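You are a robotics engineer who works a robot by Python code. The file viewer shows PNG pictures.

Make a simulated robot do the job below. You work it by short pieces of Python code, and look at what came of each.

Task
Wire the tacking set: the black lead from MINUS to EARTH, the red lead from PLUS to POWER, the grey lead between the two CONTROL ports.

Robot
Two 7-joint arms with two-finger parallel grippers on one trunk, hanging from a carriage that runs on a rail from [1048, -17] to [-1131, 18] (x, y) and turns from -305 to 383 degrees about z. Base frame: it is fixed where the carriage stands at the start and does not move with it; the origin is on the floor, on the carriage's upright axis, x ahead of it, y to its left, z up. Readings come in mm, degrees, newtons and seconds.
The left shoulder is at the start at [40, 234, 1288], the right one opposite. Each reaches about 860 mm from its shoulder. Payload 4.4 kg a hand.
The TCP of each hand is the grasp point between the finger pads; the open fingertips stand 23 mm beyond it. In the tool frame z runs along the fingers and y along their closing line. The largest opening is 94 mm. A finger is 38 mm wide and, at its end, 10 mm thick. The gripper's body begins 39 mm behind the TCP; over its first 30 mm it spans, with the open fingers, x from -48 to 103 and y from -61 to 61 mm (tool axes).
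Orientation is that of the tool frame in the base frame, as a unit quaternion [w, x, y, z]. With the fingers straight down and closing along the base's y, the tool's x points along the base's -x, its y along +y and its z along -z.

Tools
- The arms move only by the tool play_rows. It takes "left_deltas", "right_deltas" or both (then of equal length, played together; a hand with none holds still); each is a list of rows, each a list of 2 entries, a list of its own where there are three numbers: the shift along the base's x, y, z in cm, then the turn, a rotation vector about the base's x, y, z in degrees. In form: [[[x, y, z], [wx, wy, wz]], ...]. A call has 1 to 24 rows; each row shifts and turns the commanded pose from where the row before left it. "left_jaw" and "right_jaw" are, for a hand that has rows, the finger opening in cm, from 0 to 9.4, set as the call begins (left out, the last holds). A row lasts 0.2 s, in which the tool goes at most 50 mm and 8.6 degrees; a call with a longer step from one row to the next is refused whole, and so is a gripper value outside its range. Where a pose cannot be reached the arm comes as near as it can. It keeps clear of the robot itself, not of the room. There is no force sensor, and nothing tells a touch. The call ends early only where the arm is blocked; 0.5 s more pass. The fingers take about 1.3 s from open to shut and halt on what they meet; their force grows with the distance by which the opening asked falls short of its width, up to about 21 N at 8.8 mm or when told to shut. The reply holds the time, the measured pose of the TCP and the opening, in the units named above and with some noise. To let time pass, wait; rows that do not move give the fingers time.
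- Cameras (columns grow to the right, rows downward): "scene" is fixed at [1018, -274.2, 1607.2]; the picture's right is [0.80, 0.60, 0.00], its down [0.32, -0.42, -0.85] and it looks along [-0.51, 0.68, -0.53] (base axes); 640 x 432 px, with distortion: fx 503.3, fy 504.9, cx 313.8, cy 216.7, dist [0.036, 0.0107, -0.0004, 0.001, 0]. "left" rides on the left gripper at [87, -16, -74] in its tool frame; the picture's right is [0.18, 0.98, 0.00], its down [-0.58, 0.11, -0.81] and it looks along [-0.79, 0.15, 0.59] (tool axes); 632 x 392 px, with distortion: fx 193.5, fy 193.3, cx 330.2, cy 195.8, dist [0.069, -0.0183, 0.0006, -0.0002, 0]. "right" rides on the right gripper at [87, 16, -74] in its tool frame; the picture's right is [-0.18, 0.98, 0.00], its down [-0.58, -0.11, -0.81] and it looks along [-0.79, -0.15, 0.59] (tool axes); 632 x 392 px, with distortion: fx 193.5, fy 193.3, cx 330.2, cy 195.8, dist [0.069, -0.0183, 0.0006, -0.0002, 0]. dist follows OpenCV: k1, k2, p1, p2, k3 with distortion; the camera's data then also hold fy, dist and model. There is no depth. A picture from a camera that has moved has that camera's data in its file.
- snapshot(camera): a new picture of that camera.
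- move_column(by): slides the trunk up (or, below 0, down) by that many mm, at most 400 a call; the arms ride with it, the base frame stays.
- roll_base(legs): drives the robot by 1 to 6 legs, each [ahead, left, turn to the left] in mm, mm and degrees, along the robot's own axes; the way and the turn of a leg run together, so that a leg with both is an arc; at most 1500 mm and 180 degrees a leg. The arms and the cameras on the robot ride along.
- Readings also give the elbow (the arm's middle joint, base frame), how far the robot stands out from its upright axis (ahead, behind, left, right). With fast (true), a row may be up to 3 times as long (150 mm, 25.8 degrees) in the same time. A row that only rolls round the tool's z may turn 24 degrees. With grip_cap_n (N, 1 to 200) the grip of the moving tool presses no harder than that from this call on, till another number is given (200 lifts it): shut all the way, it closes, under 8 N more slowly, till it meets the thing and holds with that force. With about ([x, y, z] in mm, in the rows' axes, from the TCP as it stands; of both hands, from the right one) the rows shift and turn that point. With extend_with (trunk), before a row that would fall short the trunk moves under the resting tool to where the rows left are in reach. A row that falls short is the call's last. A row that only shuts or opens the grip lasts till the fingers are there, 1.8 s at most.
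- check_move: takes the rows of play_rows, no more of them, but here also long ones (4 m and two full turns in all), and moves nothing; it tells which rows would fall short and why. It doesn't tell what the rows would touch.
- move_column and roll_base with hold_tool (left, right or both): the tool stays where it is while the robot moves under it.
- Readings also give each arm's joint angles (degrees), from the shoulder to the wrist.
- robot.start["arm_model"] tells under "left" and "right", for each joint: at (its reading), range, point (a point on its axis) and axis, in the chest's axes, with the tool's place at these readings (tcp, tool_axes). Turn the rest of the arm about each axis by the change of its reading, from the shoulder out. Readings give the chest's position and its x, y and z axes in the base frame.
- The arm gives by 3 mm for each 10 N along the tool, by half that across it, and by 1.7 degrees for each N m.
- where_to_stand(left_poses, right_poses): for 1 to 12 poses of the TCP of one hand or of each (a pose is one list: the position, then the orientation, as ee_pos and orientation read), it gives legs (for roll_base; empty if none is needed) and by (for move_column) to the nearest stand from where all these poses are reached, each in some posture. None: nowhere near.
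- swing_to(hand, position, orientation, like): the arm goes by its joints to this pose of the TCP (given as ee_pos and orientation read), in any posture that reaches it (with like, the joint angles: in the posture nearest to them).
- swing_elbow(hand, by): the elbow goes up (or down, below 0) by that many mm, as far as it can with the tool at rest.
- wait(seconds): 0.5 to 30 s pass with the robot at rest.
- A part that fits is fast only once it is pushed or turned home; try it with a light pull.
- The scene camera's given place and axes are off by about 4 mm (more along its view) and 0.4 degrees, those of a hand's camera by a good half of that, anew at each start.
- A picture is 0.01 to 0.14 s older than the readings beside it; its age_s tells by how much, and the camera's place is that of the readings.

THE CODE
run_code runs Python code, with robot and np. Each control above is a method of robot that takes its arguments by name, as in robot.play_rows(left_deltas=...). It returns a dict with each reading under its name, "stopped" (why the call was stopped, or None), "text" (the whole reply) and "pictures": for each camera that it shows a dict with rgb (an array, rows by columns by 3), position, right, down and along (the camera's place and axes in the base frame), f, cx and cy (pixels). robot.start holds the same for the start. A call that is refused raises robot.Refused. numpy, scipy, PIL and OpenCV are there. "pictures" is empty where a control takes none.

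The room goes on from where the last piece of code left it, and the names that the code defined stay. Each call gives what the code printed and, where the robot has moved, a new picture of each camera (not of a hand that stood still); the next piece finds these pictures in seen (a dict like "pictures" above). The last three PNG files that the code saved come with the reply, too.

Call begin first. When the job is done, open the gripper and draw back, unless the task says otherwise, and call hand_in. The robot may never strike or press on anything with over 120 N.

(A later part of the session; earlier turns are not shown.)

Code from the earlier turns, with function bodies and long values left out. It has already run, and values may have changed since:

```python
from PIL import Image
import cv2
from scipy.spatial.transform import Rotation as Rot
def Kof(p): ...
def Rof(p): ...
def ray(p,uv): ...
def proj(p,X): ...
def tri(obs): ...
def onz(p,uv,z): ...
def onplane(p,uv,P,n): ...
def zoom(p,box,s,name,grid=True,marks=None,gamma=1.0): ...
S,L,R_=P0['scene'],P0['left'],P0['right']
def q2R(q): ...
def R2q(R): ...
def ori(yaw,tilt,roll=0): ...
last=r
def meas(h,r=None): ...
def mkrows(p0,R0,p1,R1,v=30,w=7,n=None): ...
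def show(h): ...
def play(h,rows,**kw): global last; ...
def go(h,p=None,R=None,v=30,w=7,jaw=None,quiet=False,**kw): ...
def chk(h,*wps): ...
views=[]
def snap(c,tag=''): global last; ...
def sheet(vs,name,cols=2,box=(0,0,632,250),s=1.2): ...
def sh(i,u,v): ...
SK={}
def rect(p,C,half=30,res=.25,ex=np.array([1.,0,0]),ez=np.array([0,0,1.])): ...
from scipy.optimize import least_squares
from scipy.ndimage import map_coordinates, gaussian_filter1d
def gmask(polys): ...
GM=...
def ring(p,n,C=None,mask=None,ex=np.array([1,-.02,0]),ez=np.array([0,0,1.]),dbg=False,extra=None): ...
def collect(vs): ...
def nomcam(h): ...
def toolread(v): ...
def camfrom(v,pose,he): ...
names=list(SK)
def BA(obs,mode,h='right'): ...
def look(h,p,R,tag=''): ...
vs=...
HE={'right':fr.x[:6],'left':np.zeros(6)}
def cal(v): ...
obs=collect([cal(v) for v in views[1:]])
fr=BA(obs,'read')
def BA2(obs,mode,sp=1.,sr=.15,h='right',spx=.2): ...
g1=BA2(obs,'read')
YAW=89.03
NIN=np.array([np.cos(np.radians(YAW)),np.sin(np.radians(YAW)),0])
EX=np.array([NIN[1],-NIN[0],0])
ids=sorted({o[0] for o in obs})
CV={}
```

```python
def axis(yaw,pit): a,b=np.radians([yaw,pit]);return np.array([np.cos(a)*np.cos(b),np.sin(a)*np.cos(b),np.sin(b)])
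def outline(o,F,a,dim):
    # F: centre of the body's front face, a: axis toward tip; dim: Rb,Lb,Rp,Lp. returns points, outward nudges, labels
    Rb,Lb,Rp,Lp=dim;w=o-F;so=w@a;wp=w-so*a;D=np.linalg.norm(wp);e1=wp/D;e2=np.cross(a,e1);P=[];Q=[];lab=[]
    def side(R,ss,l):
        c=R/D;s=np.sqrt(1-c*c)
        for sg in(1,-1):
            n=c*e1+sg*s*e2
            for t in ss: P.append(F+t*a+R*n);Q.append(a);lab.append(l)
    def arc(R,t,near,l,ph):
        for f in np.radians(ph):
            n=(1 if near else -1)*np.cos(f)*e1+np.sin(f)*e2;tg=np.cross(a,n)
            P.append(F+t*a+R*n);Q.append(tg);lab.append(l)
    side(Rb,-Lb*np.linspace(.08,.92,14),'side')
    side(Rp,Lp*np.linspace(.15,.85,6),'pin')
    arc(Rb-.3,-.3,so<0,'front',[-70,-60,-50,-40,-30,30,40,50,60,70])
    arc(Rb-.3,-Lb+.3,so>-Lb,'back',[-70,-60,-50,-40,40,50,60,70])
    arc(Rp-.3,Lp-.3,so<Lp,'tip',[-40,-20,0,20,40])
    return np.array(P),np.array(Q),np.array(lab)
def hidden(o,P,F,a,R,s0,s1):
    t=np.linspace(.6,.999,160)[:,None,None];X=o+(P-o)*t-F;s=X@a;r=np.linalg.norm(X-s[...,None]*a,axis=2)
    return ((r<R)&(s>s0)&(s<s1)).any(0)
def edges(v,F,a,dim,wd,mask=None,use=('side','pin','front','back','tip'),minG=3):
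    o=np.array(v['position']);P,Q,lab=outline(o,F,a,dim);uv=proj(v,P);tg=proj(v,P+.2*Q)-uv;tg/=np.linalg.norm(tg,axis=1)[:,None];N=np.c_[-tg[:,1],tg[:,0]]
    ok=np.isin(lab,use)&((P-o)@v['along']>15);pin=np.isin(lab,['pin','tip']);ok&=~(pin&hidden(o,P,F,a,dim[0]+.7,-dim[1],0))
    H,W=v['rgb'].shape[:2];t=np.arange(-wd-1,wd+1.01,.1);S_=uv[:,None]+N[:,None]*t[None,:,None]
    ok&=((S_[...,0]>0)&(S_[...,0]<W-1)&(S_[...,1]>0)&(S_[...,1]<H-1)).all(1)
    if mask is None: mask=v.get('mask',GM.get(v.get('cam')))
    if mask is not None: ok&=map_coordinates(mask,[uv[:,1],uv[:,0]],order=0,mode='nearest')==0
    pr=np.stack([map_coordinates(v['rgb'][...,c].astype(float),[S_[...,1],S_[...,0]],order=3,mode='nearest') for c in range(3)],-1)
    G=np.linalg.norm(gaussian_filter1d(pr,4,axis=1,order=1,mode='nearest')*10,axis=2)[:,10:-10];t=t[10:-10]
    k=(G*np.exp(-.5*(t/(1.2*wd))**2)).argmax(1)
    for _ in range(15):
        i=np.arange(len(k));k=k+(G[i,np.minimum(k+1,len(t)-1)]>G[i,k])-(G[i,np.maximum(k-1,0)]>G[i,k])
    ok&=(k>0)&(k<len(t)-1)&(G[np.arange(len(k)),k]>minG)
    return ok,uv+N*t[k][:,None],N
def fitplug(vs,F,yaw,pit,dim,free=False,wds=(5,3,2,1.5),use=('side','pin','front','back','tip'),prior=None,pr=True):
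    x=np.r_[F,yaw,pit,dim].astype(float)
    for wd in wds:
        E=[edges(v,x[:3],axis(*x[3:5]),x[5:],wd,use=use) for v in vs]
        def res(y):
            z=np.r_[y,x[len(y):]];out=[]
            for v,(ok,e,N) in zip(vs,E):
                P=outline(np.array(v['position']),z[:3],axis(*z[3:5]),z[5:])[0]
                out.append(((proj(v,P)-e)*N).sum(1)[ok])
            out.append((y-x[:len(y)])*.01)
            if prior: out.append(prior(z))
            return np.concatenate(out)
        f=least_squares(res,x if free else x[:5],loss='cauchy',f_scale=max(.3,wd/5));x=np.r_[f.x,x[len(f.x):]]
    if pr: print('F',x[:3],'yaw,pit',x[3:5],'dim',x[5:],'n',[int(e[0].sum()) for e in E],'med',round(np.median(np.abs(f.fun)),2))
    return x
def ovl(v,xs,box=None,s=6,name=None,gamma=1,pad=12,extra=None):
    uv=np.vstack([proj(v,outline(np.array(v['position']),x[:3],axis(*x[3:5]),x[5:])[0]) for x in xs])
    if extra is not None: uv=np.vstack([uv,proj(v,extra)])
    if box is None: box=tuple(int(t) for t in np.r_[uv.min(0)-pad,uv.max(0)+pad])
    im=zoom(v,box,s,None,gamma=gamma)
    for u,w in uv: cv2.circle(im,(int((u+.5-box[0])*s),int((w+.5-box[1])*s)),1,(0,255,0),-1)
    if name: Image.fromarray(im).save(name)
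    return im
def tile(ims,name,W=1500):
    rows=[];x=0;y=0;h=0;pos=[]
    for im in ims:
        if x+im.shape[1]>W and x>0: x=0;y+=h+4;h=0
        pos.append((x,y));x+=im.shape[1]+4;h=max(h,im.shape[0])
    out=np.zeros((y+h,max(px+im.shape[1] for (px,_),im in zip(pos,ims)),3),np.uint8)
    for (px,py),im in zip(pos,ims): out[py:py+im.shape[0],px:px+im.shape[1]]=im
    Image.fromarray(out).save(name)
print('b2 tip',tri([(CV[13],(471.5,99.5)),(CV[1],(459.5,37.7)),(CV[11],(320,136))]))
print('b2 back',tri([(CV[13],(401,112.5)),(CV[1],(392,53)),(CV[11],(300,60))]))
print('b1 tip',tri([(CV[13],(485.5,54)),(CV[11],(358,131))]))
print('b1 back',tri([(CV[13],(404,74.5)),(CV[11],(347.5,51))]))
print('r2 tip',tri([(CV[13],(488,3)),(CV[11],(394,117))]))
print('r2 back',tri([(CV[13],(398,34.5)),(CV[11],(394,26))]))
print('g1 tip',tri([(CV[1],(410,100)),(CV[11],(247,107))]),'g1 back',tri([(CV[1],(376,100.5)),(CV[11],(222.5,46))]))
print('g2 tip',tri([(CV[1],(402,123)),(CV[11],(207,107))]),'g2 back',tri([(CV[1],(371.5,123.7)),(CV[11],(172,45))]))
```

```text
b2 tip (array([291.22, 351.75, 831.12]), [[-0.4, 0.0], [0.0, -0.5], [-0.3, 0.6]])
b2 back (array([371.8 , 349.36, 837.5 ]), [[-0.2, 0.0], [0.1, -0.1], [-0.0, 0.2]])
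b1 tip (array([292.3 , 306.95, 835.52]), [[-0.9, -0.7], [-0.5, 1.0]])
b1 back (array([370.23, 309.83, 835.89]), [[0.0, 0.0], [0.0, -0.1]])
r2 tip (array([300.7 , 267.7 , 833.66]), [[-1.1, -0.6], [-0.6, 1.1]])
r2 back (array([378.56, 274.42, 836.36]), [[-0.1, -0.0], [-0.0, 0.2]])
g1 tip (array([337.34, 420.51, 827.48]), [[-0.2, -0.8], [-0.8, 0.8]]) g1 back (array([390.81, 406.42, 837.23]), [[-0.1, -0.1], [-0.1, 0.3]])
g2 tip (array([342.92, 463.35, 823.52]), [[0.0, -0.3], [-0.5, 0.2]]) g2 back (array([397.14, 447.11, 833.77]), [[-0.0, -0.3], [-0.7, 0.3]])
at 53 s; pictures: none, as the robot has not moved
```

```python
PL={}
PL['b2']=fitplug([CV[i] for i in(1,6,11,12,13)],[311,351,835],178.3,0,[12,60,4,19],free=True,wds=(4,3,2,1.5,1.5))
PL['b1']=fitplug([CV[i] for i in(6,11,12,13)],[310,307.5,835],182,0,[12,60,4,19],free=True,wds=(4,3,2,1.5,1.5))
PL['r2']=fitplug([CV[i] for i in(6,11,12,13)],[318,269,835],185,0,[12,60,4,19],free=True,wds=(4,3,2,1.5,1.5))
PL['g1']=fitplug([CV[i] for i in(1,7,8,9,10,11,14,15)],[352,417,832],166,0,[9,40,5,11],free=True,wds=(5,4,3,2,1.5,1.5))
PL['g2']=fitplug([CV[i] for i in(1,3,7,8,9,10,11,14,15)],[358,458,832],164,0,[9,40,5,11],free=True,wds=(5,4,3,2,1.5,1.5))
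tile([ovl(CV[11],list(PL.values()),s=4),ovl(CV[13],[PL['b1'],PL['b2']],s=5),ovl(CV[15],[PL['g1'],PL['g2']],s=5)],'a.png')
```

```text
F [311.77 351.43 832.77] yaw,pit [179.88  -0.34] dim [11.65 58.92  1.88 20.77] n [61, 50, 58, 59, 55] med 0.3
code18:7: RuntimeWarning: invalid value encountered in sqrt
  c=R/D;s=np.sqrt(1-c*c)
F [311.78 307.5  836.05] yaw,pit [183.25   3.43] dim [11.36 58.73  1.49 20.15] n [53, 59, 53, 61] med 0.4
F [319.51 268.89 831.86] yaw,pit [185.92  -5.16] dim [11.67 59.33  2.54 21.84] n [38, 55, 55, 42] med 0.35
F [349.66 416.64 832.67] yaw,pit [172.75   4.7 ] dim [ 9.11 40.23  1.91 11.72] n [53, 63, 61, 53, 63, 43, 53, 57] med 0.37
F [356.48 455.16 833.06] yaw,pit [169.62   1.69] dim [ 7.25 40.27  2.13 11.49] n [61, 56, 63, 52, 58, 63, 46, 56, 53] med 0.31
at 53 s; pictures: a.png
```

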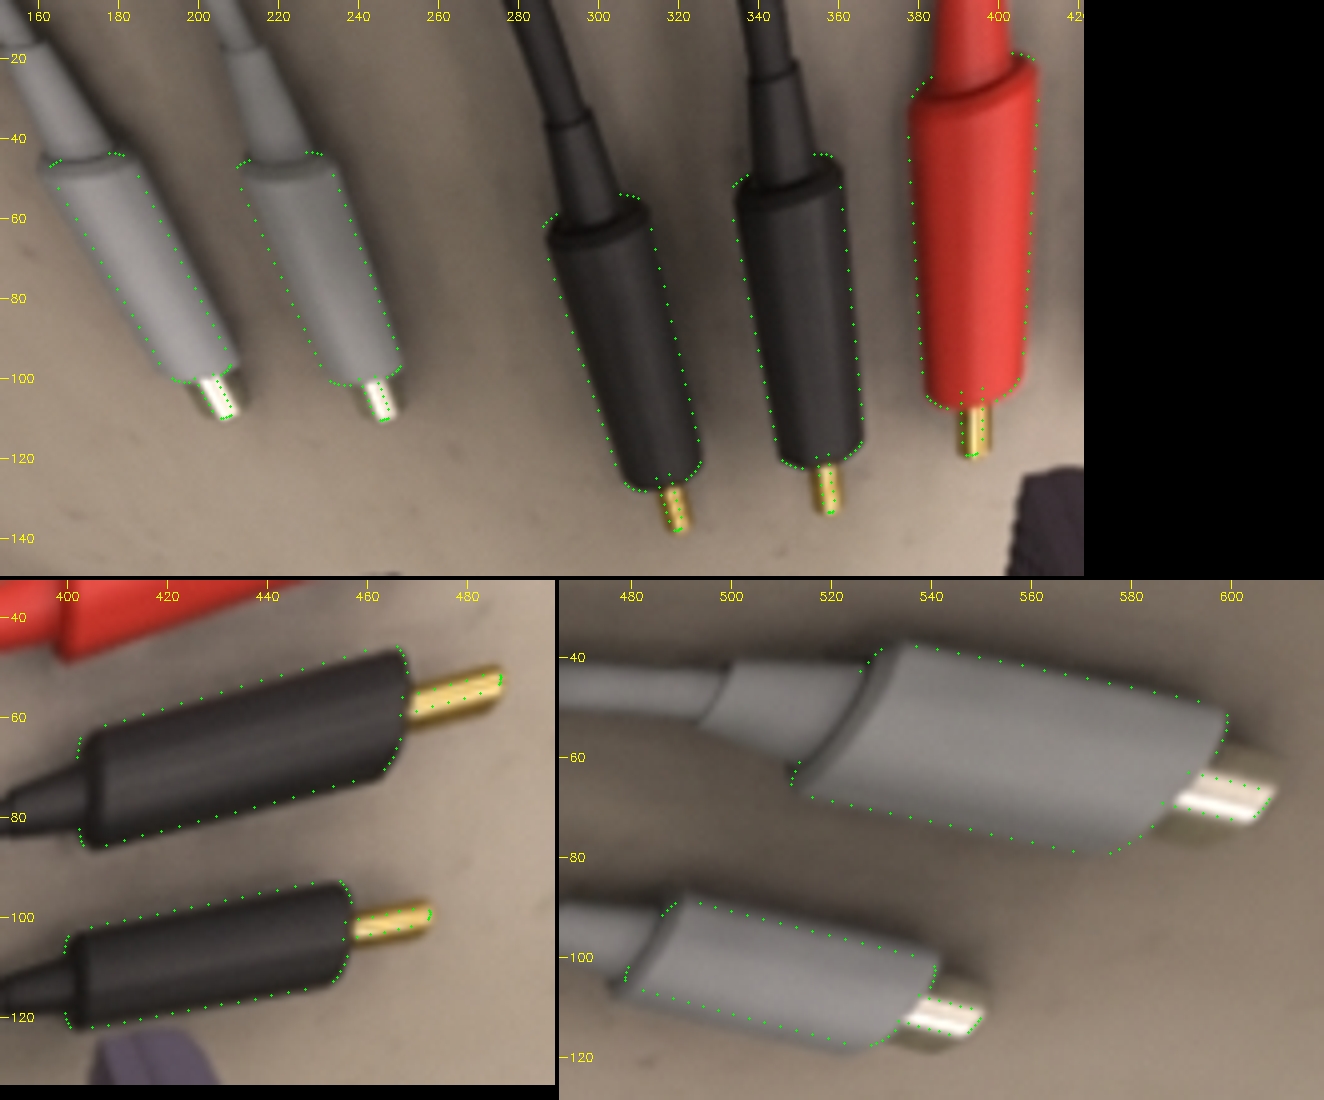

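```python
def locate(v,sp=1.0,sr=.15,pr=False,skip=()):
    p0,R0=toolread(v);he=HE[v['cam']];q=camfrom(v,(p0,R0),he);O=[]
    for n in SK:
        if n in skip: continue
        o=ring(q,n,mask=v.get('mask'),ex=EX)
        if o and o['inl']>=33 and 17<o['r']<19.5 and np.linalg.norm(o['d'])<7: O.append((n,o))
    def pose(e): return p0+e[:3],Rot.from_rotvec(np.radians(e[3:])).as_matrix()@R0
    def res(e):
        c=camfrom(v,pose(e),he)
        return np.concatenate([(proj(c,SK[n])[0]-o['uv'])/(.12 if o['inl']>60 else .4) for n,o in O]+[e[:3]/sp,e[3:]/sr])
    f=least_squares(res,np.zeros(6),loss='soft_l1',f_scale=2);c=camfrom(v,pose(f.x),he);c['tool']=pose(f.x);c['rings']=[n for n,_ in O]
    if pr: print(v.get('id'),'tool',c['tool'][0],'corr',f.x,c['rings'],'cost',round(f.cost,1))
    return c
def topmap(v,z=826,x=(50,1150),y=(100,600),s=1.3,name=None):
    X,Y=np.meshgrid(np.arange(x[0],x[1],1/s),np.arange(y[1],y[0],-1/s));P=np.c_[X.ravel(),Y.ravel(),np.full(X.size,z)]
    Xc=(P-v['position'])@Rof(v);bad=(Xc[:,2]<10)|(np.hypot(Xc[:,0],Xc[:,1])>2.05*Xc[:,2])
    uv=proj(v,P);uv[bad]=-10;uv=uv.reshape(*X.shape,2).astype(np.float32)
    im=cv2.remap(v['rgb'],uv[...,0],uv[...,1],cv2.INTER_CUBIC)
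    for a in range((x[0]//100+1)*100,x[1],100):
        cv2.putText(im,str(a),(int((a-x[0])*s)-14,14),0,.45,(255,255,0),1)
        for b in range((y[0]//100+1)*100,y[1],100): cv2.drawMarker(im,(int((a-x[0])*s),int((y[1]-b)*s)),(255,255,0),cv2.MARKER_CROSS,7,1)
    for b in range((y[0]//100+1)*100,y[1],100): cv2.putText(im,str(b),(0,int((y[1]-b)*s)+4),0,.45,(255,255,0),1)
    if name: Image.fromarray(im).save(name)
    return im
go('right',[620,330,1120],ori(90,-12));robot.wait(seconds=.5)
v=locate(snap('right'),pr=True);topmap(v,name='a.png')
```

```text
right p [ 618.2  329.8 1118.6] err [-1.8 -0.2 -1.4] rot [ 0.14  0.   -0.  ] grip 94.0 J [93.0, 56.1, -106.3, 134.5, -86.6, 81.3, -101.8] elb [928.3, 277.2, 1345.7] stop None
22 tool [ 619.06  330.83 1118.48] corr [-0.1   0.07 -1.06 -0.07  0.07 -0.03] ['plus', 'ctl', 'earth', 'pow'] cost 1.2
at 56 s; pictures: scene, right, a.png
```

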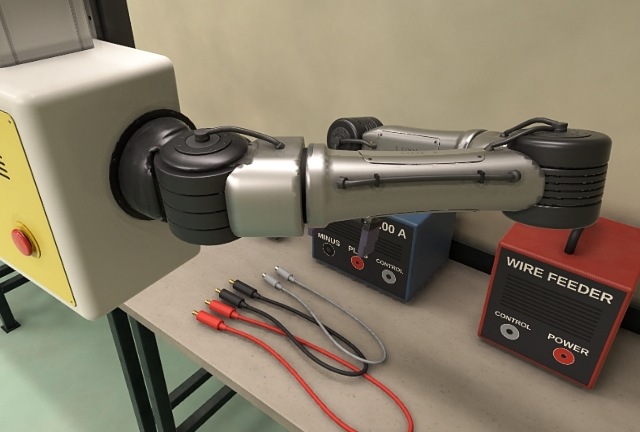

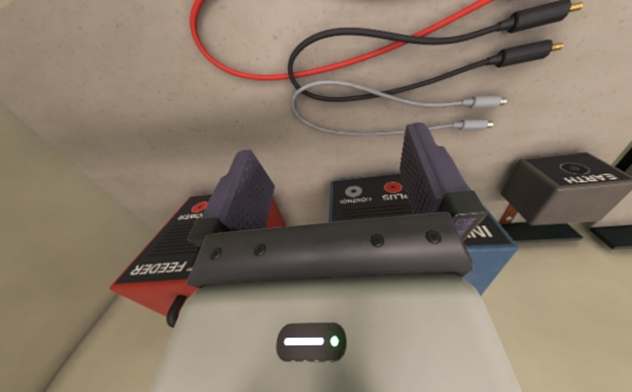

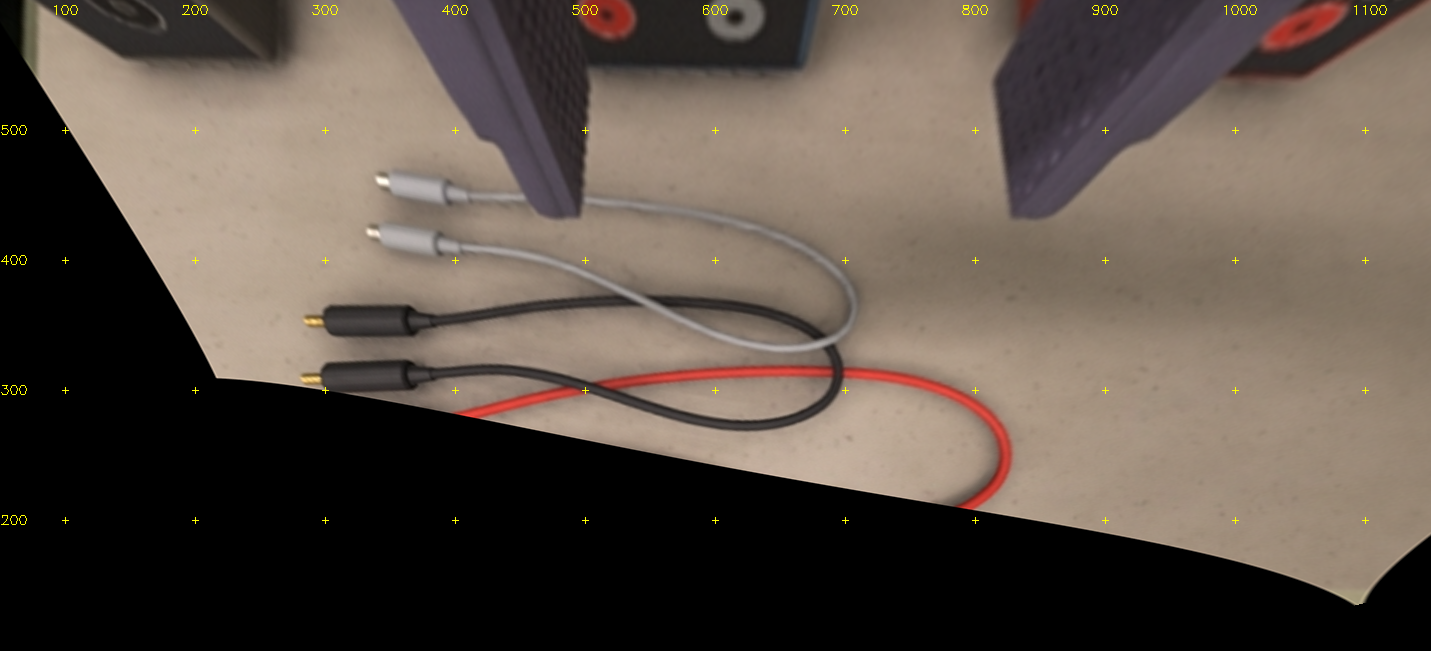

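```python
O={n:ring(S,n,C=onplane(S,uv,SK[n],NIN),ex=EX) for n,uv in dict(earth=(258.3,217),minus=(328,249),plus=(356.8,261.8),ctl=(388,276),fctl=(509.2,331.2),pow=(563.3,355.6)).items()}
def scam(e,v=S):
    q=dict(v);q['position']=np.array(S['position'])+e[:3];q['right'],q['down'],q['along']=(Rot.from_rotvec(np.radians(e[3:])).as_matrix()@Rof(S)).T;return q
f=least_squares(lambda e:np.concatenate([(proj(scam(e),SK[n])[0]-O[n]['uv'])/.15 for n in O]+[e[:3]/6,e[3:]/.4]),np.zeros(6));SE=f.x;print(SE,f.fun[:12]*.15)
def scene(): return scam(SE,snap('scene'))
go('right',[780,400,960],ori(YAW,0));
go('right',[780,420,880],ori(YAW,0));robot.wait(seconds=.5);va=locate(snap('right'),pr=True)
go('right',[740,420,880],ori(YAW,0));robot.wait(seconds=.5);vb=locate(snap('right'),pr=True)
def hp(im): g=im.astype(float).mean(2);return cv2.GaussianBlur(g,(0,0),1)-cv2.GaussianBlur(g,(0,0),5)
def patch(v,z,x,y):
    X,Y=np.meshgrid(np.arange(*x,.5),np.arange(*y,.5));uv=proj(v,np.c_[X.ravel(),Y.ravel(),np.full(X.size,z)]).reshape(*X.shape,2).astype(np.float32)
    return cv2.remap(v['rgb'],uv[...,0],uv[...,1],cv2.INTER_CUBIC)
print([(z,round(np.corrcoef(hp(patch(va,z,(730,830),(375,435))).ravel(),hp(patch(vb,z,(730,830),(375,435))).ravel())[0,1],2)) for z in range(812,832)])
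topmap(scam(SE),name='a.png')
```

```text
[ 2.62 -0.33 -3.18 -0.22 -0.1   0.05] [-0.05  0.01  0.01 -0.03  0.07  0.04 -0.02  0.    0.02 -0.07 -0.03  0.05]
right p [778.  400.9 958.9] err [-2.   0.9 -1.1] rot [ 0.16 -0.   -0.  ] grip 94.0 J [77.2, 68.2, -114.2, 111.3, -109.9, 58.7, -127.9] elb [970.3, 205.5, 1295.9] stop None
right p [780.4 420.3 880.1] err [0.4 0.3 0.1] rot [ 0.24 -0.08 -0.  ] grip 94.0 J [69.1, 59.5, -115.4, 97.5, -110.8, 49.5, -129.4] elb [942.4, 238.7, 1262.0] stop None
23 tool [779.72 421.62 879.95] corr [-0.64  0.39  0.96  0.04  0.04  0.05] ['ctl', 'pow'] cost 0.9
right p [736.9 419.4 880.1] err [-3.1 -0.6  0.1] rot [ 0.24 -0.08 -0.  ] grip 94.0 J [68.3, 56.0, -114.5, 99.9, -114.1, 51.8, -122.4] elb [927.5, 259.1, 1251.2] stop None
24 tool [737.99 419.83 879.04] corr [-0.55 -0.01 -0.47 -0.02  0.11  0.04] ['plus', 'ctl', 'pow'] cost 0.6
[(812, np.float64(0.31)), (813, np.float64(0.35)), (814, np.float64(0.38)), (815, np.float64(0.41)), (816, np.float64(0.43)), (817, np.float64(0.45)), (818, np.float64(0.45)), (819, np.float64(0.43)), (820, np.float64(0.41)), (821, np.float64(0.38)), (822, np.float64(0.35)), (823, np.float64(0.31)), (824, np.float64(0.25)), (825, np.float64(0.21)), (826, np.float64(0.16)), (827, np.float64(0.13)), (828, np.float64(0.1)), (829, np.float64(0.08)), (830, np.float64(0.06)), (831, np.float64(0.05))]
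at 61 s; pictures: scene, right, a.png
```

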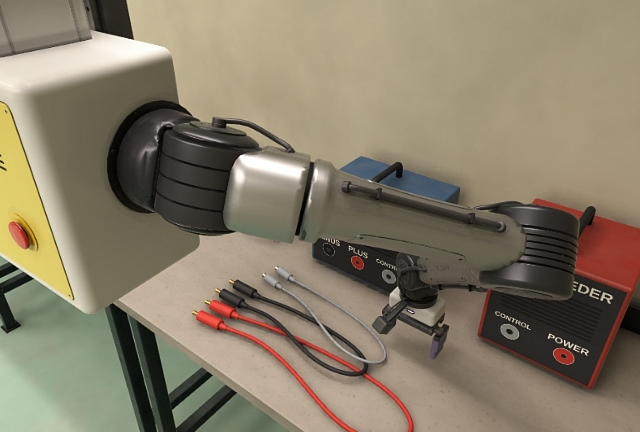

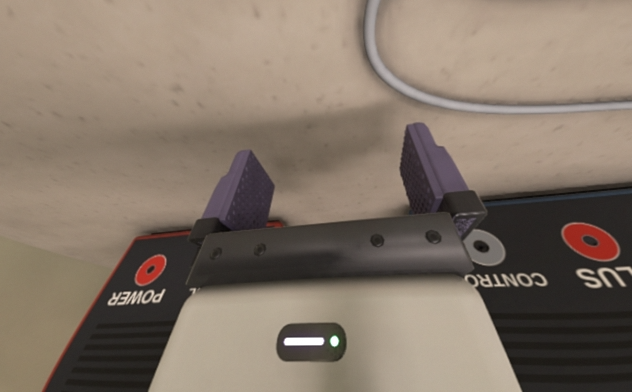

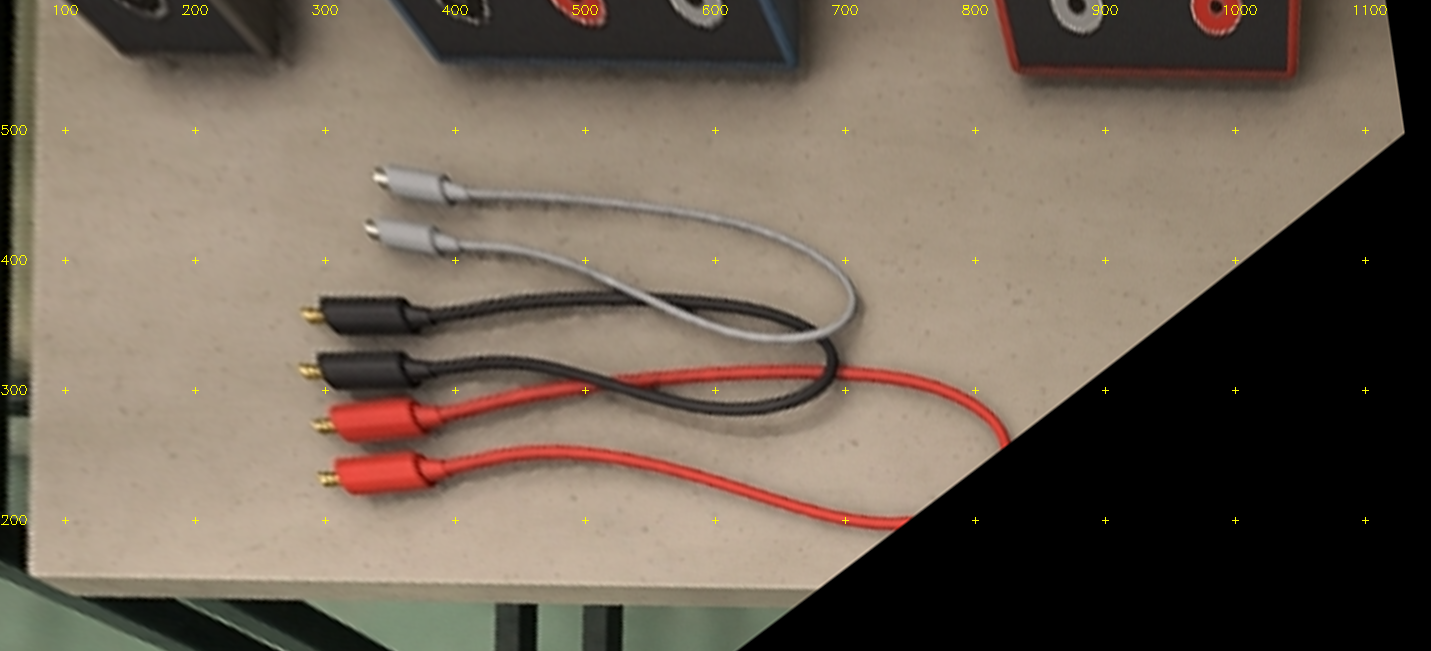

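```python
go('right',[790,420,880],ori(YAW,20),jaw=34);go('right',[790,420,854],v=10);robot.wait(seconds=1)
v=snap('right');
# mask for a partly closed jaw: all of the finger zone
GMc={'right':gmask([[(230,120),(430,115),(490,211),(466,238),(474,268),(520,392),(150,392),(186,283),(189,235)]]),
     'left':gmask([[(220,110),(435,120),(495,246),(479,250),(500,298),(540,392),(110,392),(152,286),(139,256),(145,214)]])}
prev=None
for z in range(854,843,-1):
    go('right',[790,420,z],quiet=True);robot.wait(seconds=.5);v=snap('right');v['mask']=GMc['right'];c=locate(v)
    print(z,'read',meas('right')[0],'vis',c['tool'][0],c['rings'],'camz',round(c['position'][2],2))
    if prev is None: z0=c['position'][2]-z
    prev=c
    if c['position'][2]-z-z0>1.3: break
go('right',[790,420,870],v=10)
zoom(v,(100,0,560,260),3,'a.png')
```

```text
right p [787.8 420.5 881.2] err [-2.2  0.5  1.2] rot [ 0.28  0.11 -0.16] grip 46.1 J [61.9, 65.4, -111.3, 104.6, -144.7, 40.5, -106.9] elb [966.2, 201.6, 1256.4] stop None
right p [787.8 421.4 853.3] err [-2.2  1.4 -0.7] rot [ 0.12  0.12 -0.16] grip 34.6 J [60.8, 62.7, -113.4, 100.7, -146.9, 37.8, -104.1] elb [953.1, 211.8, 1242.0] stop None
854 read [787.8 421.6 853.4] vis [789.11 421.73 852.98] ['ctl'] camz 894.06
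853 read [787.9 421.5 852. ] vis [789.22 422.02 852.09] ['ctl'] camz 893.11
852 read [787.9 421.5 852. ] vis [789.33 422.01 852.13] ['ctl'] camz 893.13
851 read [787.1 421.4 850.1] vis [788.73 422.49 849.95] ['ctl'] camz 890.82
850 read [788.8 421.3 849.5] vis [788.67 423.12 849.  ] ['ctl'] camz 889.91
849 read [789.4 421.6 847.5] vis [788.97 421.92 847.86] ['ctl'] camz 888.86
848 read [789.5 421.6 847.3] vis [789.11 421.92 847.53] ['ctl'] camz 888.58
847 read [789.5 421.6 847.2] vis [789.14 421.96 847.52] ['ctl'] camz 888.67
right p [789.2 419.  869.7] err [-0.8 -1.  -0.3] rot [ 0.12  0.12 -0.16] grip 34.6 J [62.2, 64.4, -113.0, 103.3, -145.6, 39.3, -105.5] elb [959.2, 208.4, 1250.2] stop None
at 72 s; pictures: scene, right, a.png
```

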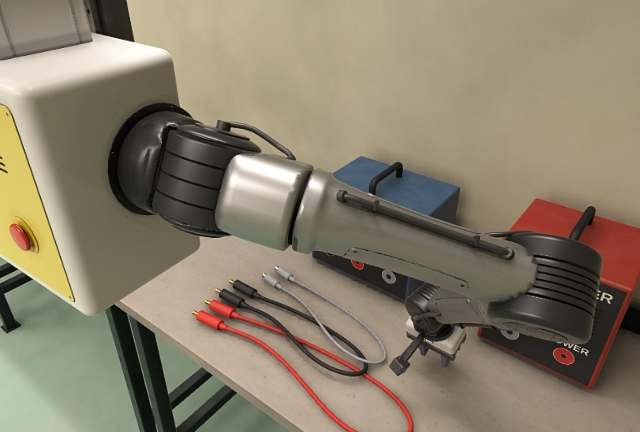

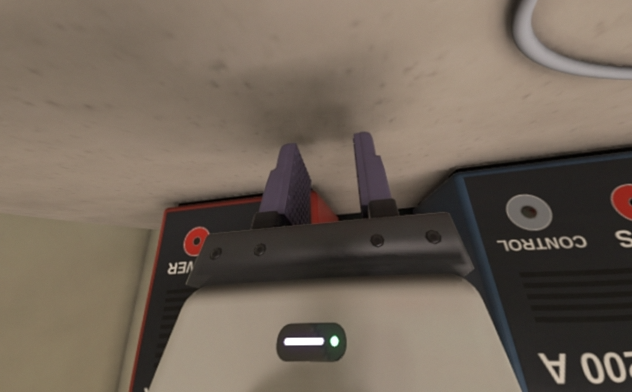

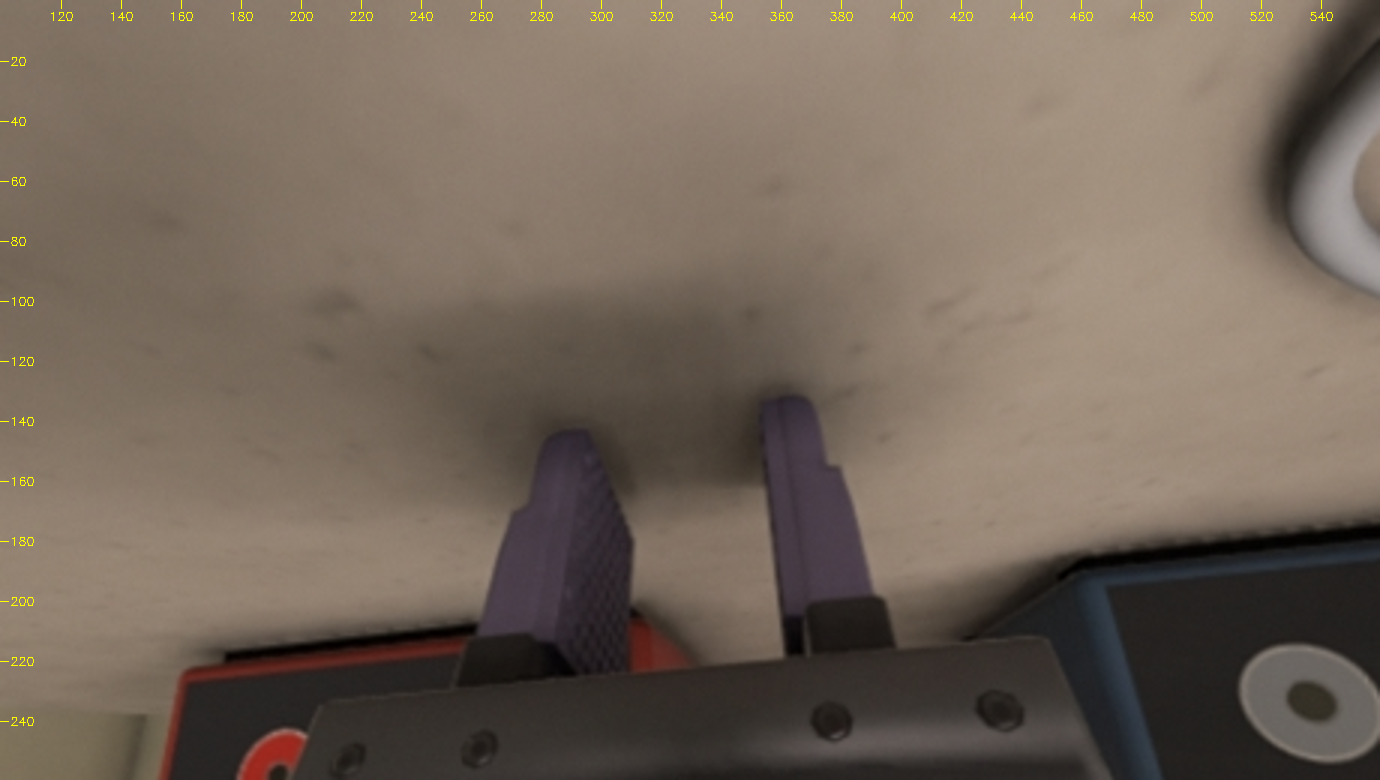

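```python
for z in (850,846.5,845):
    go('right',[790,420,z],v=5,quiet=True);robot.wait(seconds=.5);v=snap('right');v['mask']=GMc['right'];c=locate(v)
    print(z,'read',meas('right')[0],'vis',c['tool'][0],c['rings'],'camz',round(c['position'][2],2))
go('right',[790,420,900],v=10)
```

```text
850 read [787.2 421.3 849.1] vis [790.01 421.6  849.35] ['ctl'] camz 890.33
846.5 read [788.8 421.8 849.5] vis [789.84 421.74 847.49] ['ctl'] camz 888.45
845 read [788.8 421.9 849.5] vis [789.9  422.28 847.56] ['ctl'] camz 889.0
right p [788.1 419.6 900.4] err [-1.9 -0.4  0.4] rot [ 0.03  0.02 -0.1 ] grip 34.6 J [67.2, 67.2, -114.8, 108.1, -142.7, 41.9, -107.4] elb [971.9, 199.5, 1266.3] stop None
at 77 s; pictures: scene, right
```

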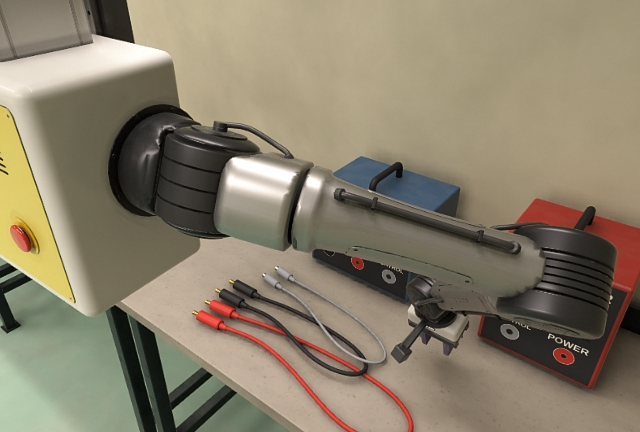

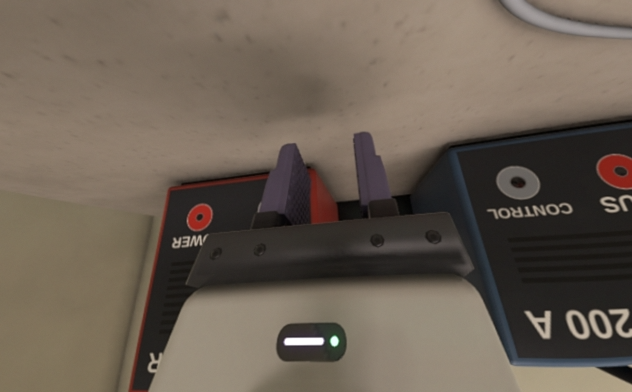

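```python
ZB=819.4
def zgrasp(t,gap=1.0): t=np.radians(t);return ZB+23*np.cos(t)+19*np.sin(t)+gap+(0.9 if t<.05 else 0)
go('right',[706,373,900],ori(97,0),jaw=28);robot.wait(seconds=.5)
v=snap('right');v['mask']=GMc['right'];c=locate(v,pr=True)
a=topmap(c,z=826,x=(600,800),y=(280,460),s=3);b=topmap(c,z=834,x=(600,800),y=(280,460),s=3)
a2=topmap(scam(SE),z=826,x=(600,800),y=(280,460),s=3);b2=topmap(scam(SE),z=834,x=(600,800),y=(280,460),s=3)
tile([(a//2+a2//2),(b//2+b2//2)],'a.png')
```

```text
right p [704.9 374.5 899.7] err [-1.1  1.5 -0.3] rot [ 0.16  0.01 -0.11] grip 28.6 J [70.7, 57.6, -117.5, 112.0, -120.8, 55.4, -118.8] elb [934.5, 251.5, 1259.6] stop None
37 tool [705.31 374.5  898.76] corr [-0.53  0.84 -0.41 -0.02  0.06 -0.01] ['minus', 'plus', 'pow'] cost 1.0
at 79 s; pictures: scene, right, a.png
```

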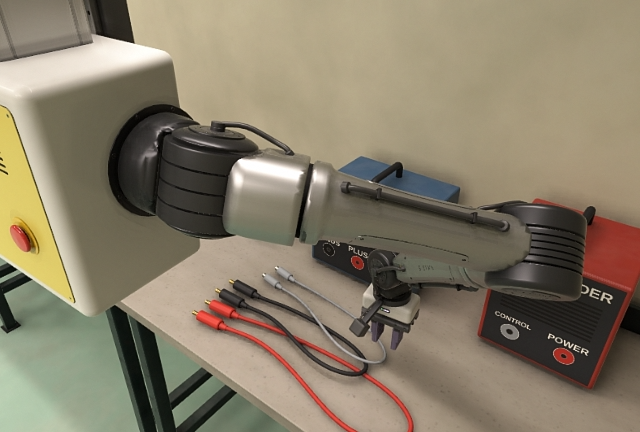

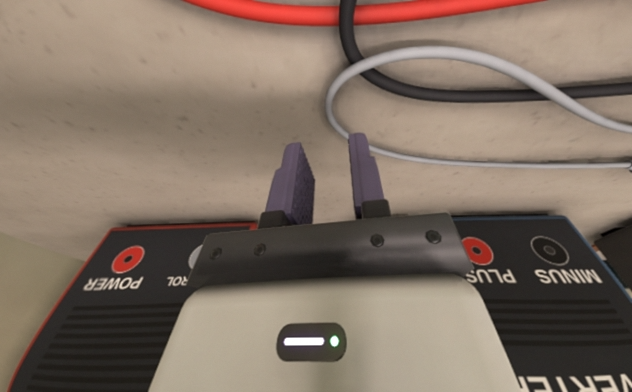

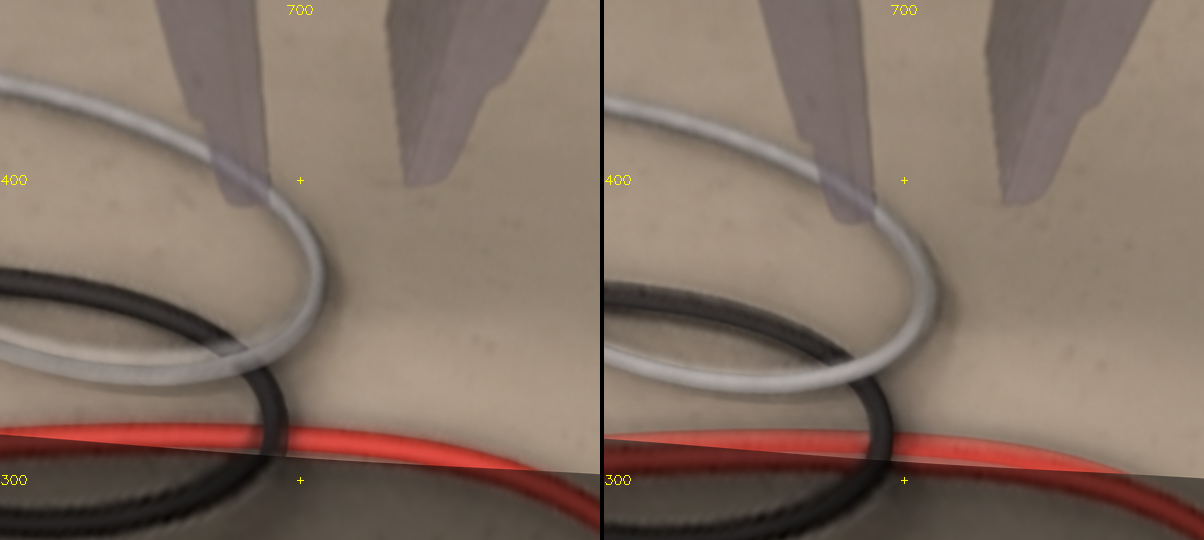

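```python
go('right',[703,372,875],ori(95,0),jaw=24,v=10)
go('right',[703,372,844.5],v=8)
def grip(h,w,cap=None):
    kw={} if cap is None else {'grip_cap_n':cap}
    play(h,[[[0,0,0],[0,0,0]]]*7,**{h+'_jaw':w/10},**kw);print('grip',last[h+'_grip_width'])
grip('right',0,12)
go('right',[708,385,875],v=10)
```

```text
right p [701.6 372.5 874.2] err [-1.4  0.5 -0.8] rot [ 0.16  0.01 -0.06] grip 24.1 J [67.6, 55.6, -117.2, 108.9, -122.4, 53.4, -116.2] elb [929.2, 256.7, 1244.4] stop None
right p [701.6 372.9 845.7] err [-1.4  0.9  1.2] rot [0.16 0.01 0.11] grip 24.1 J [64.3, 53.2, -117.3, 104.3, -123.8, 50.5, -116.1] elb [918.0, 263.8, 1227.2] stop None
grip 5.8
right p [707.6 384.9 874.9] err [-0.4 -0.1 -0.1] rot [0.16 0.01 0.11] grip 5.8 J [68.4, 54.9, -117.4, 106.4, -120.3, 52.4, -118.5] elb [924.0, 258.7, 1246.2] stop None
at 85 s; pictures: scene, right
```

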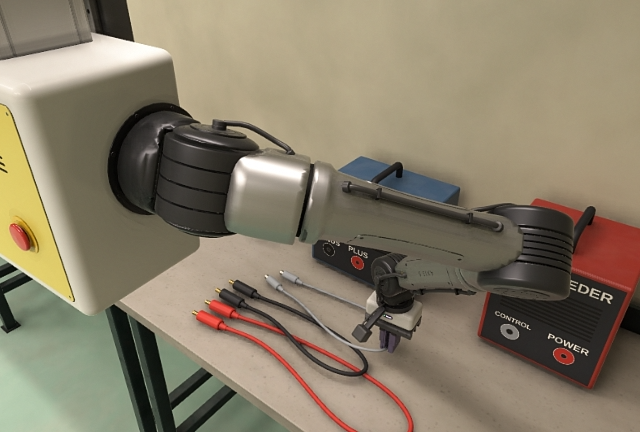

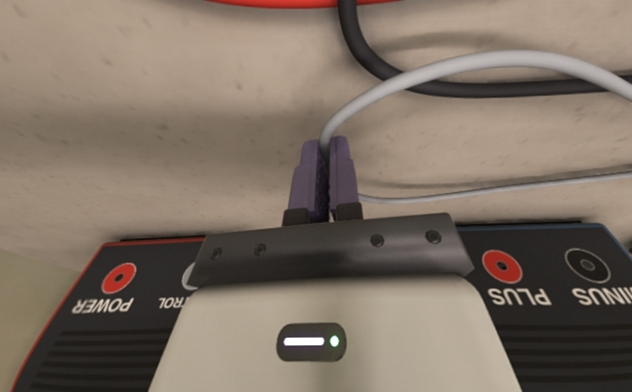

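```python
go('right',[750,420,875],v=12)
go('right',[850,425,870],v=15)
sc=scene();topmap(sc,name='a.png')
```

```text
right p [748.  421.1 875.6] err [-2.   1.1  0.6] rot [0.07 0.25 0.19] grip 5.8 J [70.0, 56.2, -116.8, 98.7, -112.2, 49.9, -130.4] elb [928.9, 258.1, 1255.8] stop None
right p [847.5 425.7 869.8] err [-2.5  0.7 -0.2] rot [0.08 0.08 0.11] grip 5.8 J [70.6, 62.9, -118.6, 90.1, -102.4, 44.6, -149.1] elb [956.1, 225.8, 1266.9] stop None
at 89 s; pictures: scene, right, a.png
```

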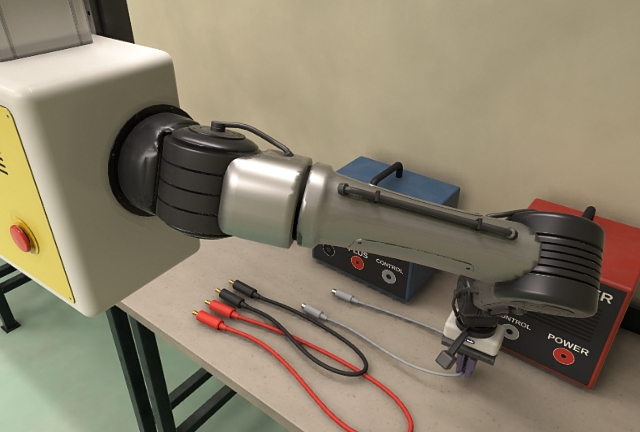

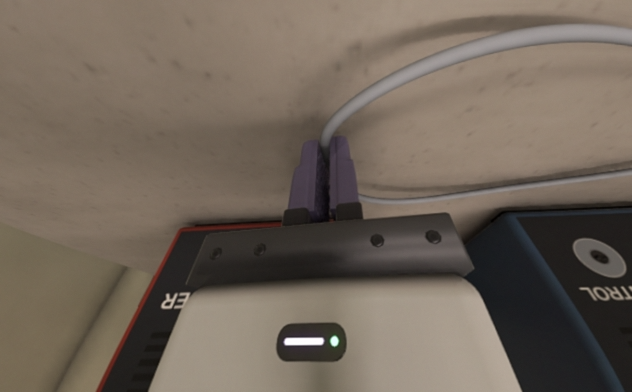

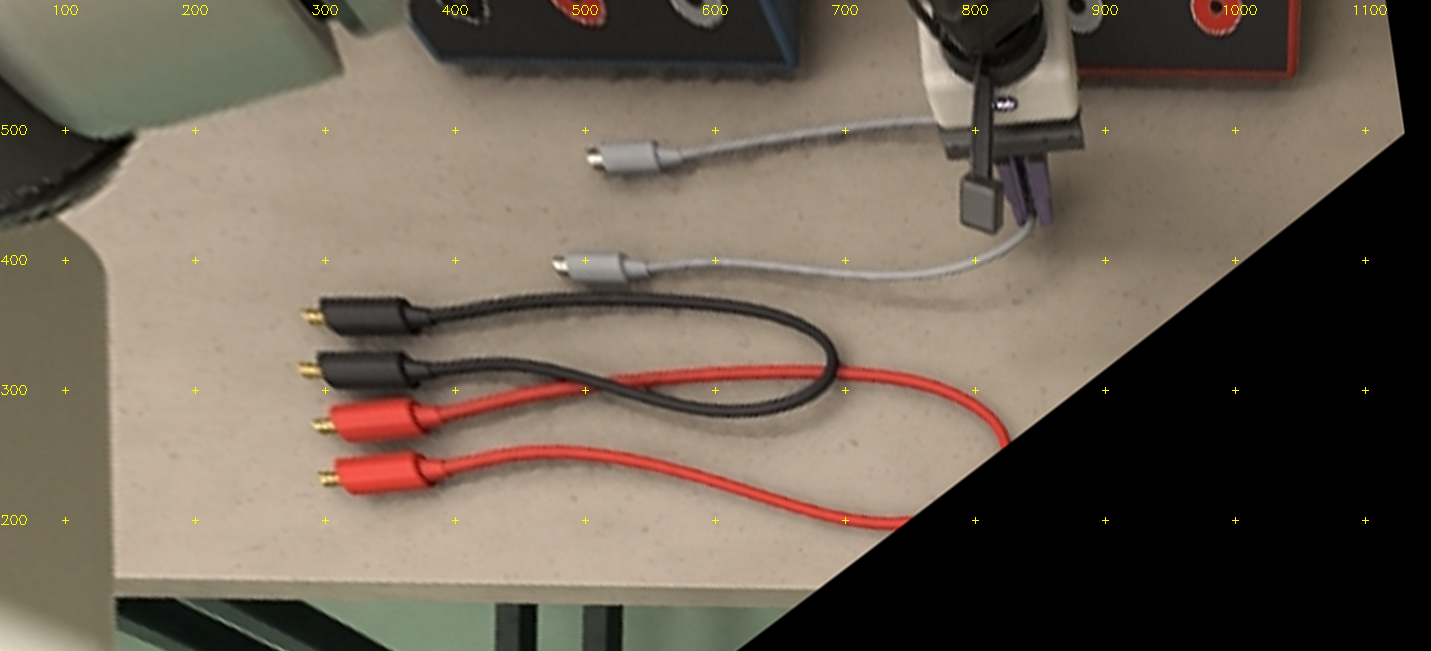

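```python
go('right',[890,385,862],ori(82,0),v=12)
go('right',[960,380,858],ori(80,0),v=12)
sc=scene();topmap(sc,name='a.png')
```

```text
right p [888.5 384.  861.1] err [-1.5 -1.  -0.9] rot [0.25 0.06 0.13] grip 5.8 J [67.8, 69.0, -118.4, 91.5, -103.4, 41.4, -140.2] elb [974.1, 191.2, 1274.9] stop None
right p [958.3 379.7 859.2] err [-1.7 -0.3  1.2] rot [0.41 0.05 0.02] grip 5.8 J [65.2, 71.6, -116.5, 82.3, -92.9, 39.0, -154.7] elb [983.4, 171.3, 1273.7] stop None
at 92 s; pictures: scene, right, a.png
```

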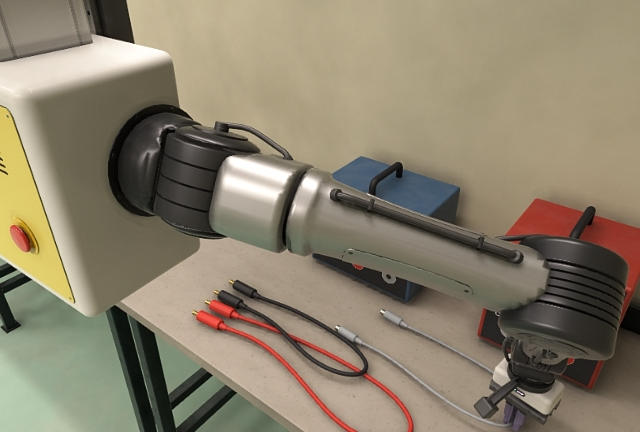

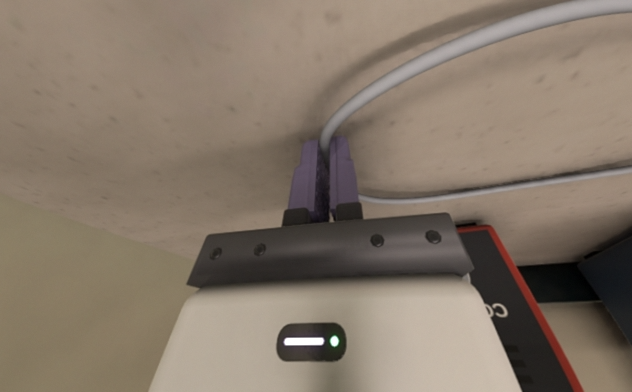

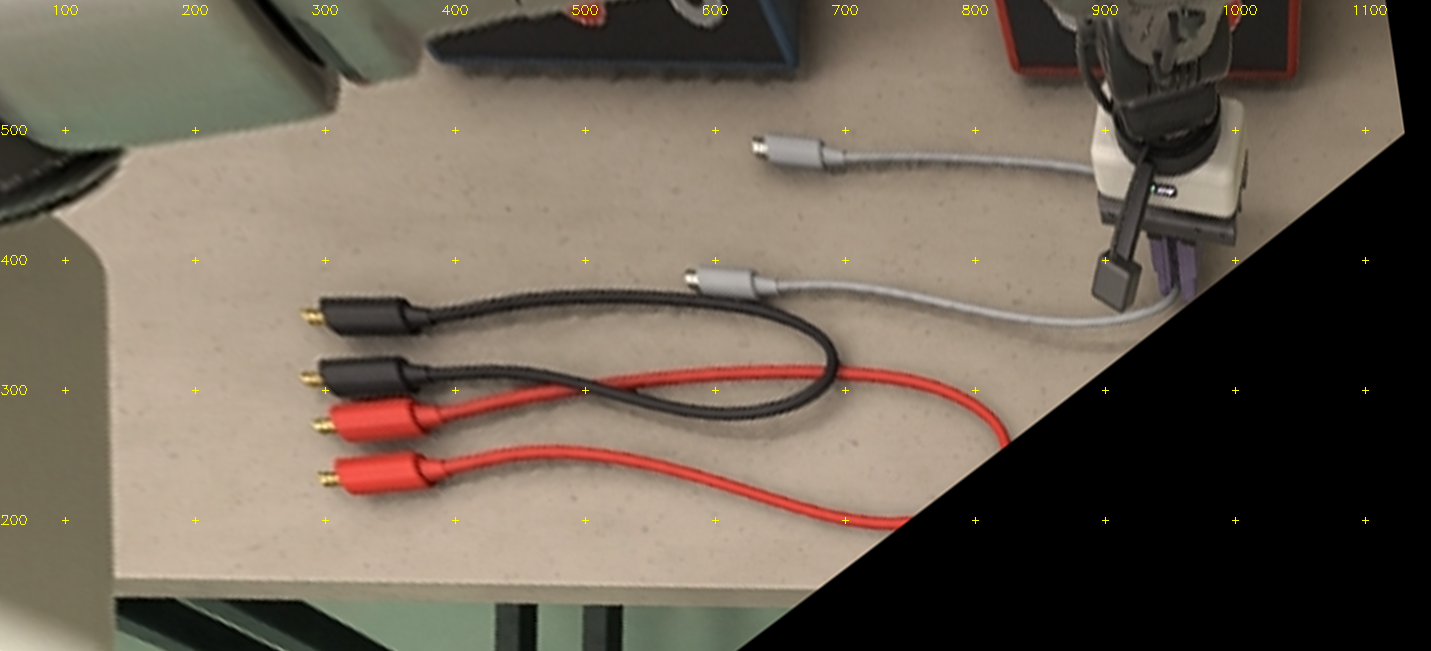

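```python
go('right',[1000,368,852],ori(80,0),v=10)
go('right',[1000,368,845.5],v=5)
grip('right',30)
go('right',[995,368,930],v=15)
go('right',[700,330,1020],ori(110,0))
sc=scene();topmap(sc,name='a.png')
chk('right',([360,351,950],ori(180,20)),([360,351,850],ori(180,20)),([420,420,950],ori(YAW,20)),([444,495,897],ori(YAW,20)))
```

```text
right p [1000.4  368.4  852.5] err [0.4 0.4 0.5] rot [0.41 0.05 0.02] grip 5.8 J [62.5, 72.1, -116.3, 75.9, -85.0, 36.7, -165.3] elb [983.8, 165.1, 1272.9] stop None
right p [999.5 367.5 845.1] err [-0.5 -0.5 -0.4] rot [0.41 0.05 0.02] grip 5.8 J [61.5, 71.2, -116.1, 74.6, -84.1, 36.0, -166.1] elb [981.1, 168.9, 1267.8] stop None
grip 29.6
right p [995.2 368.8 930.6] err [0.2 0.8 0.6] rot [0.12 0.4  0.02] grip 29.6 J [70.3, 81.4, -112.2, 87.7, -91.4, 48.1, -161.5] elb [1002.1, 124.2, 1310.4] stop None
right p [ 697.4  332.  1018.7] err [-2.6  2.  -1.3] rot [0.32 0.06 0.04] grip 29.6 J [79.1, 68.6, -112.0, 132.7, -116.1, 69.8, -129.2] elb [975.7, 202.9, 1306.4] stop None
every row is in reach
at 101 s; pictures: scene, right, a.png
```

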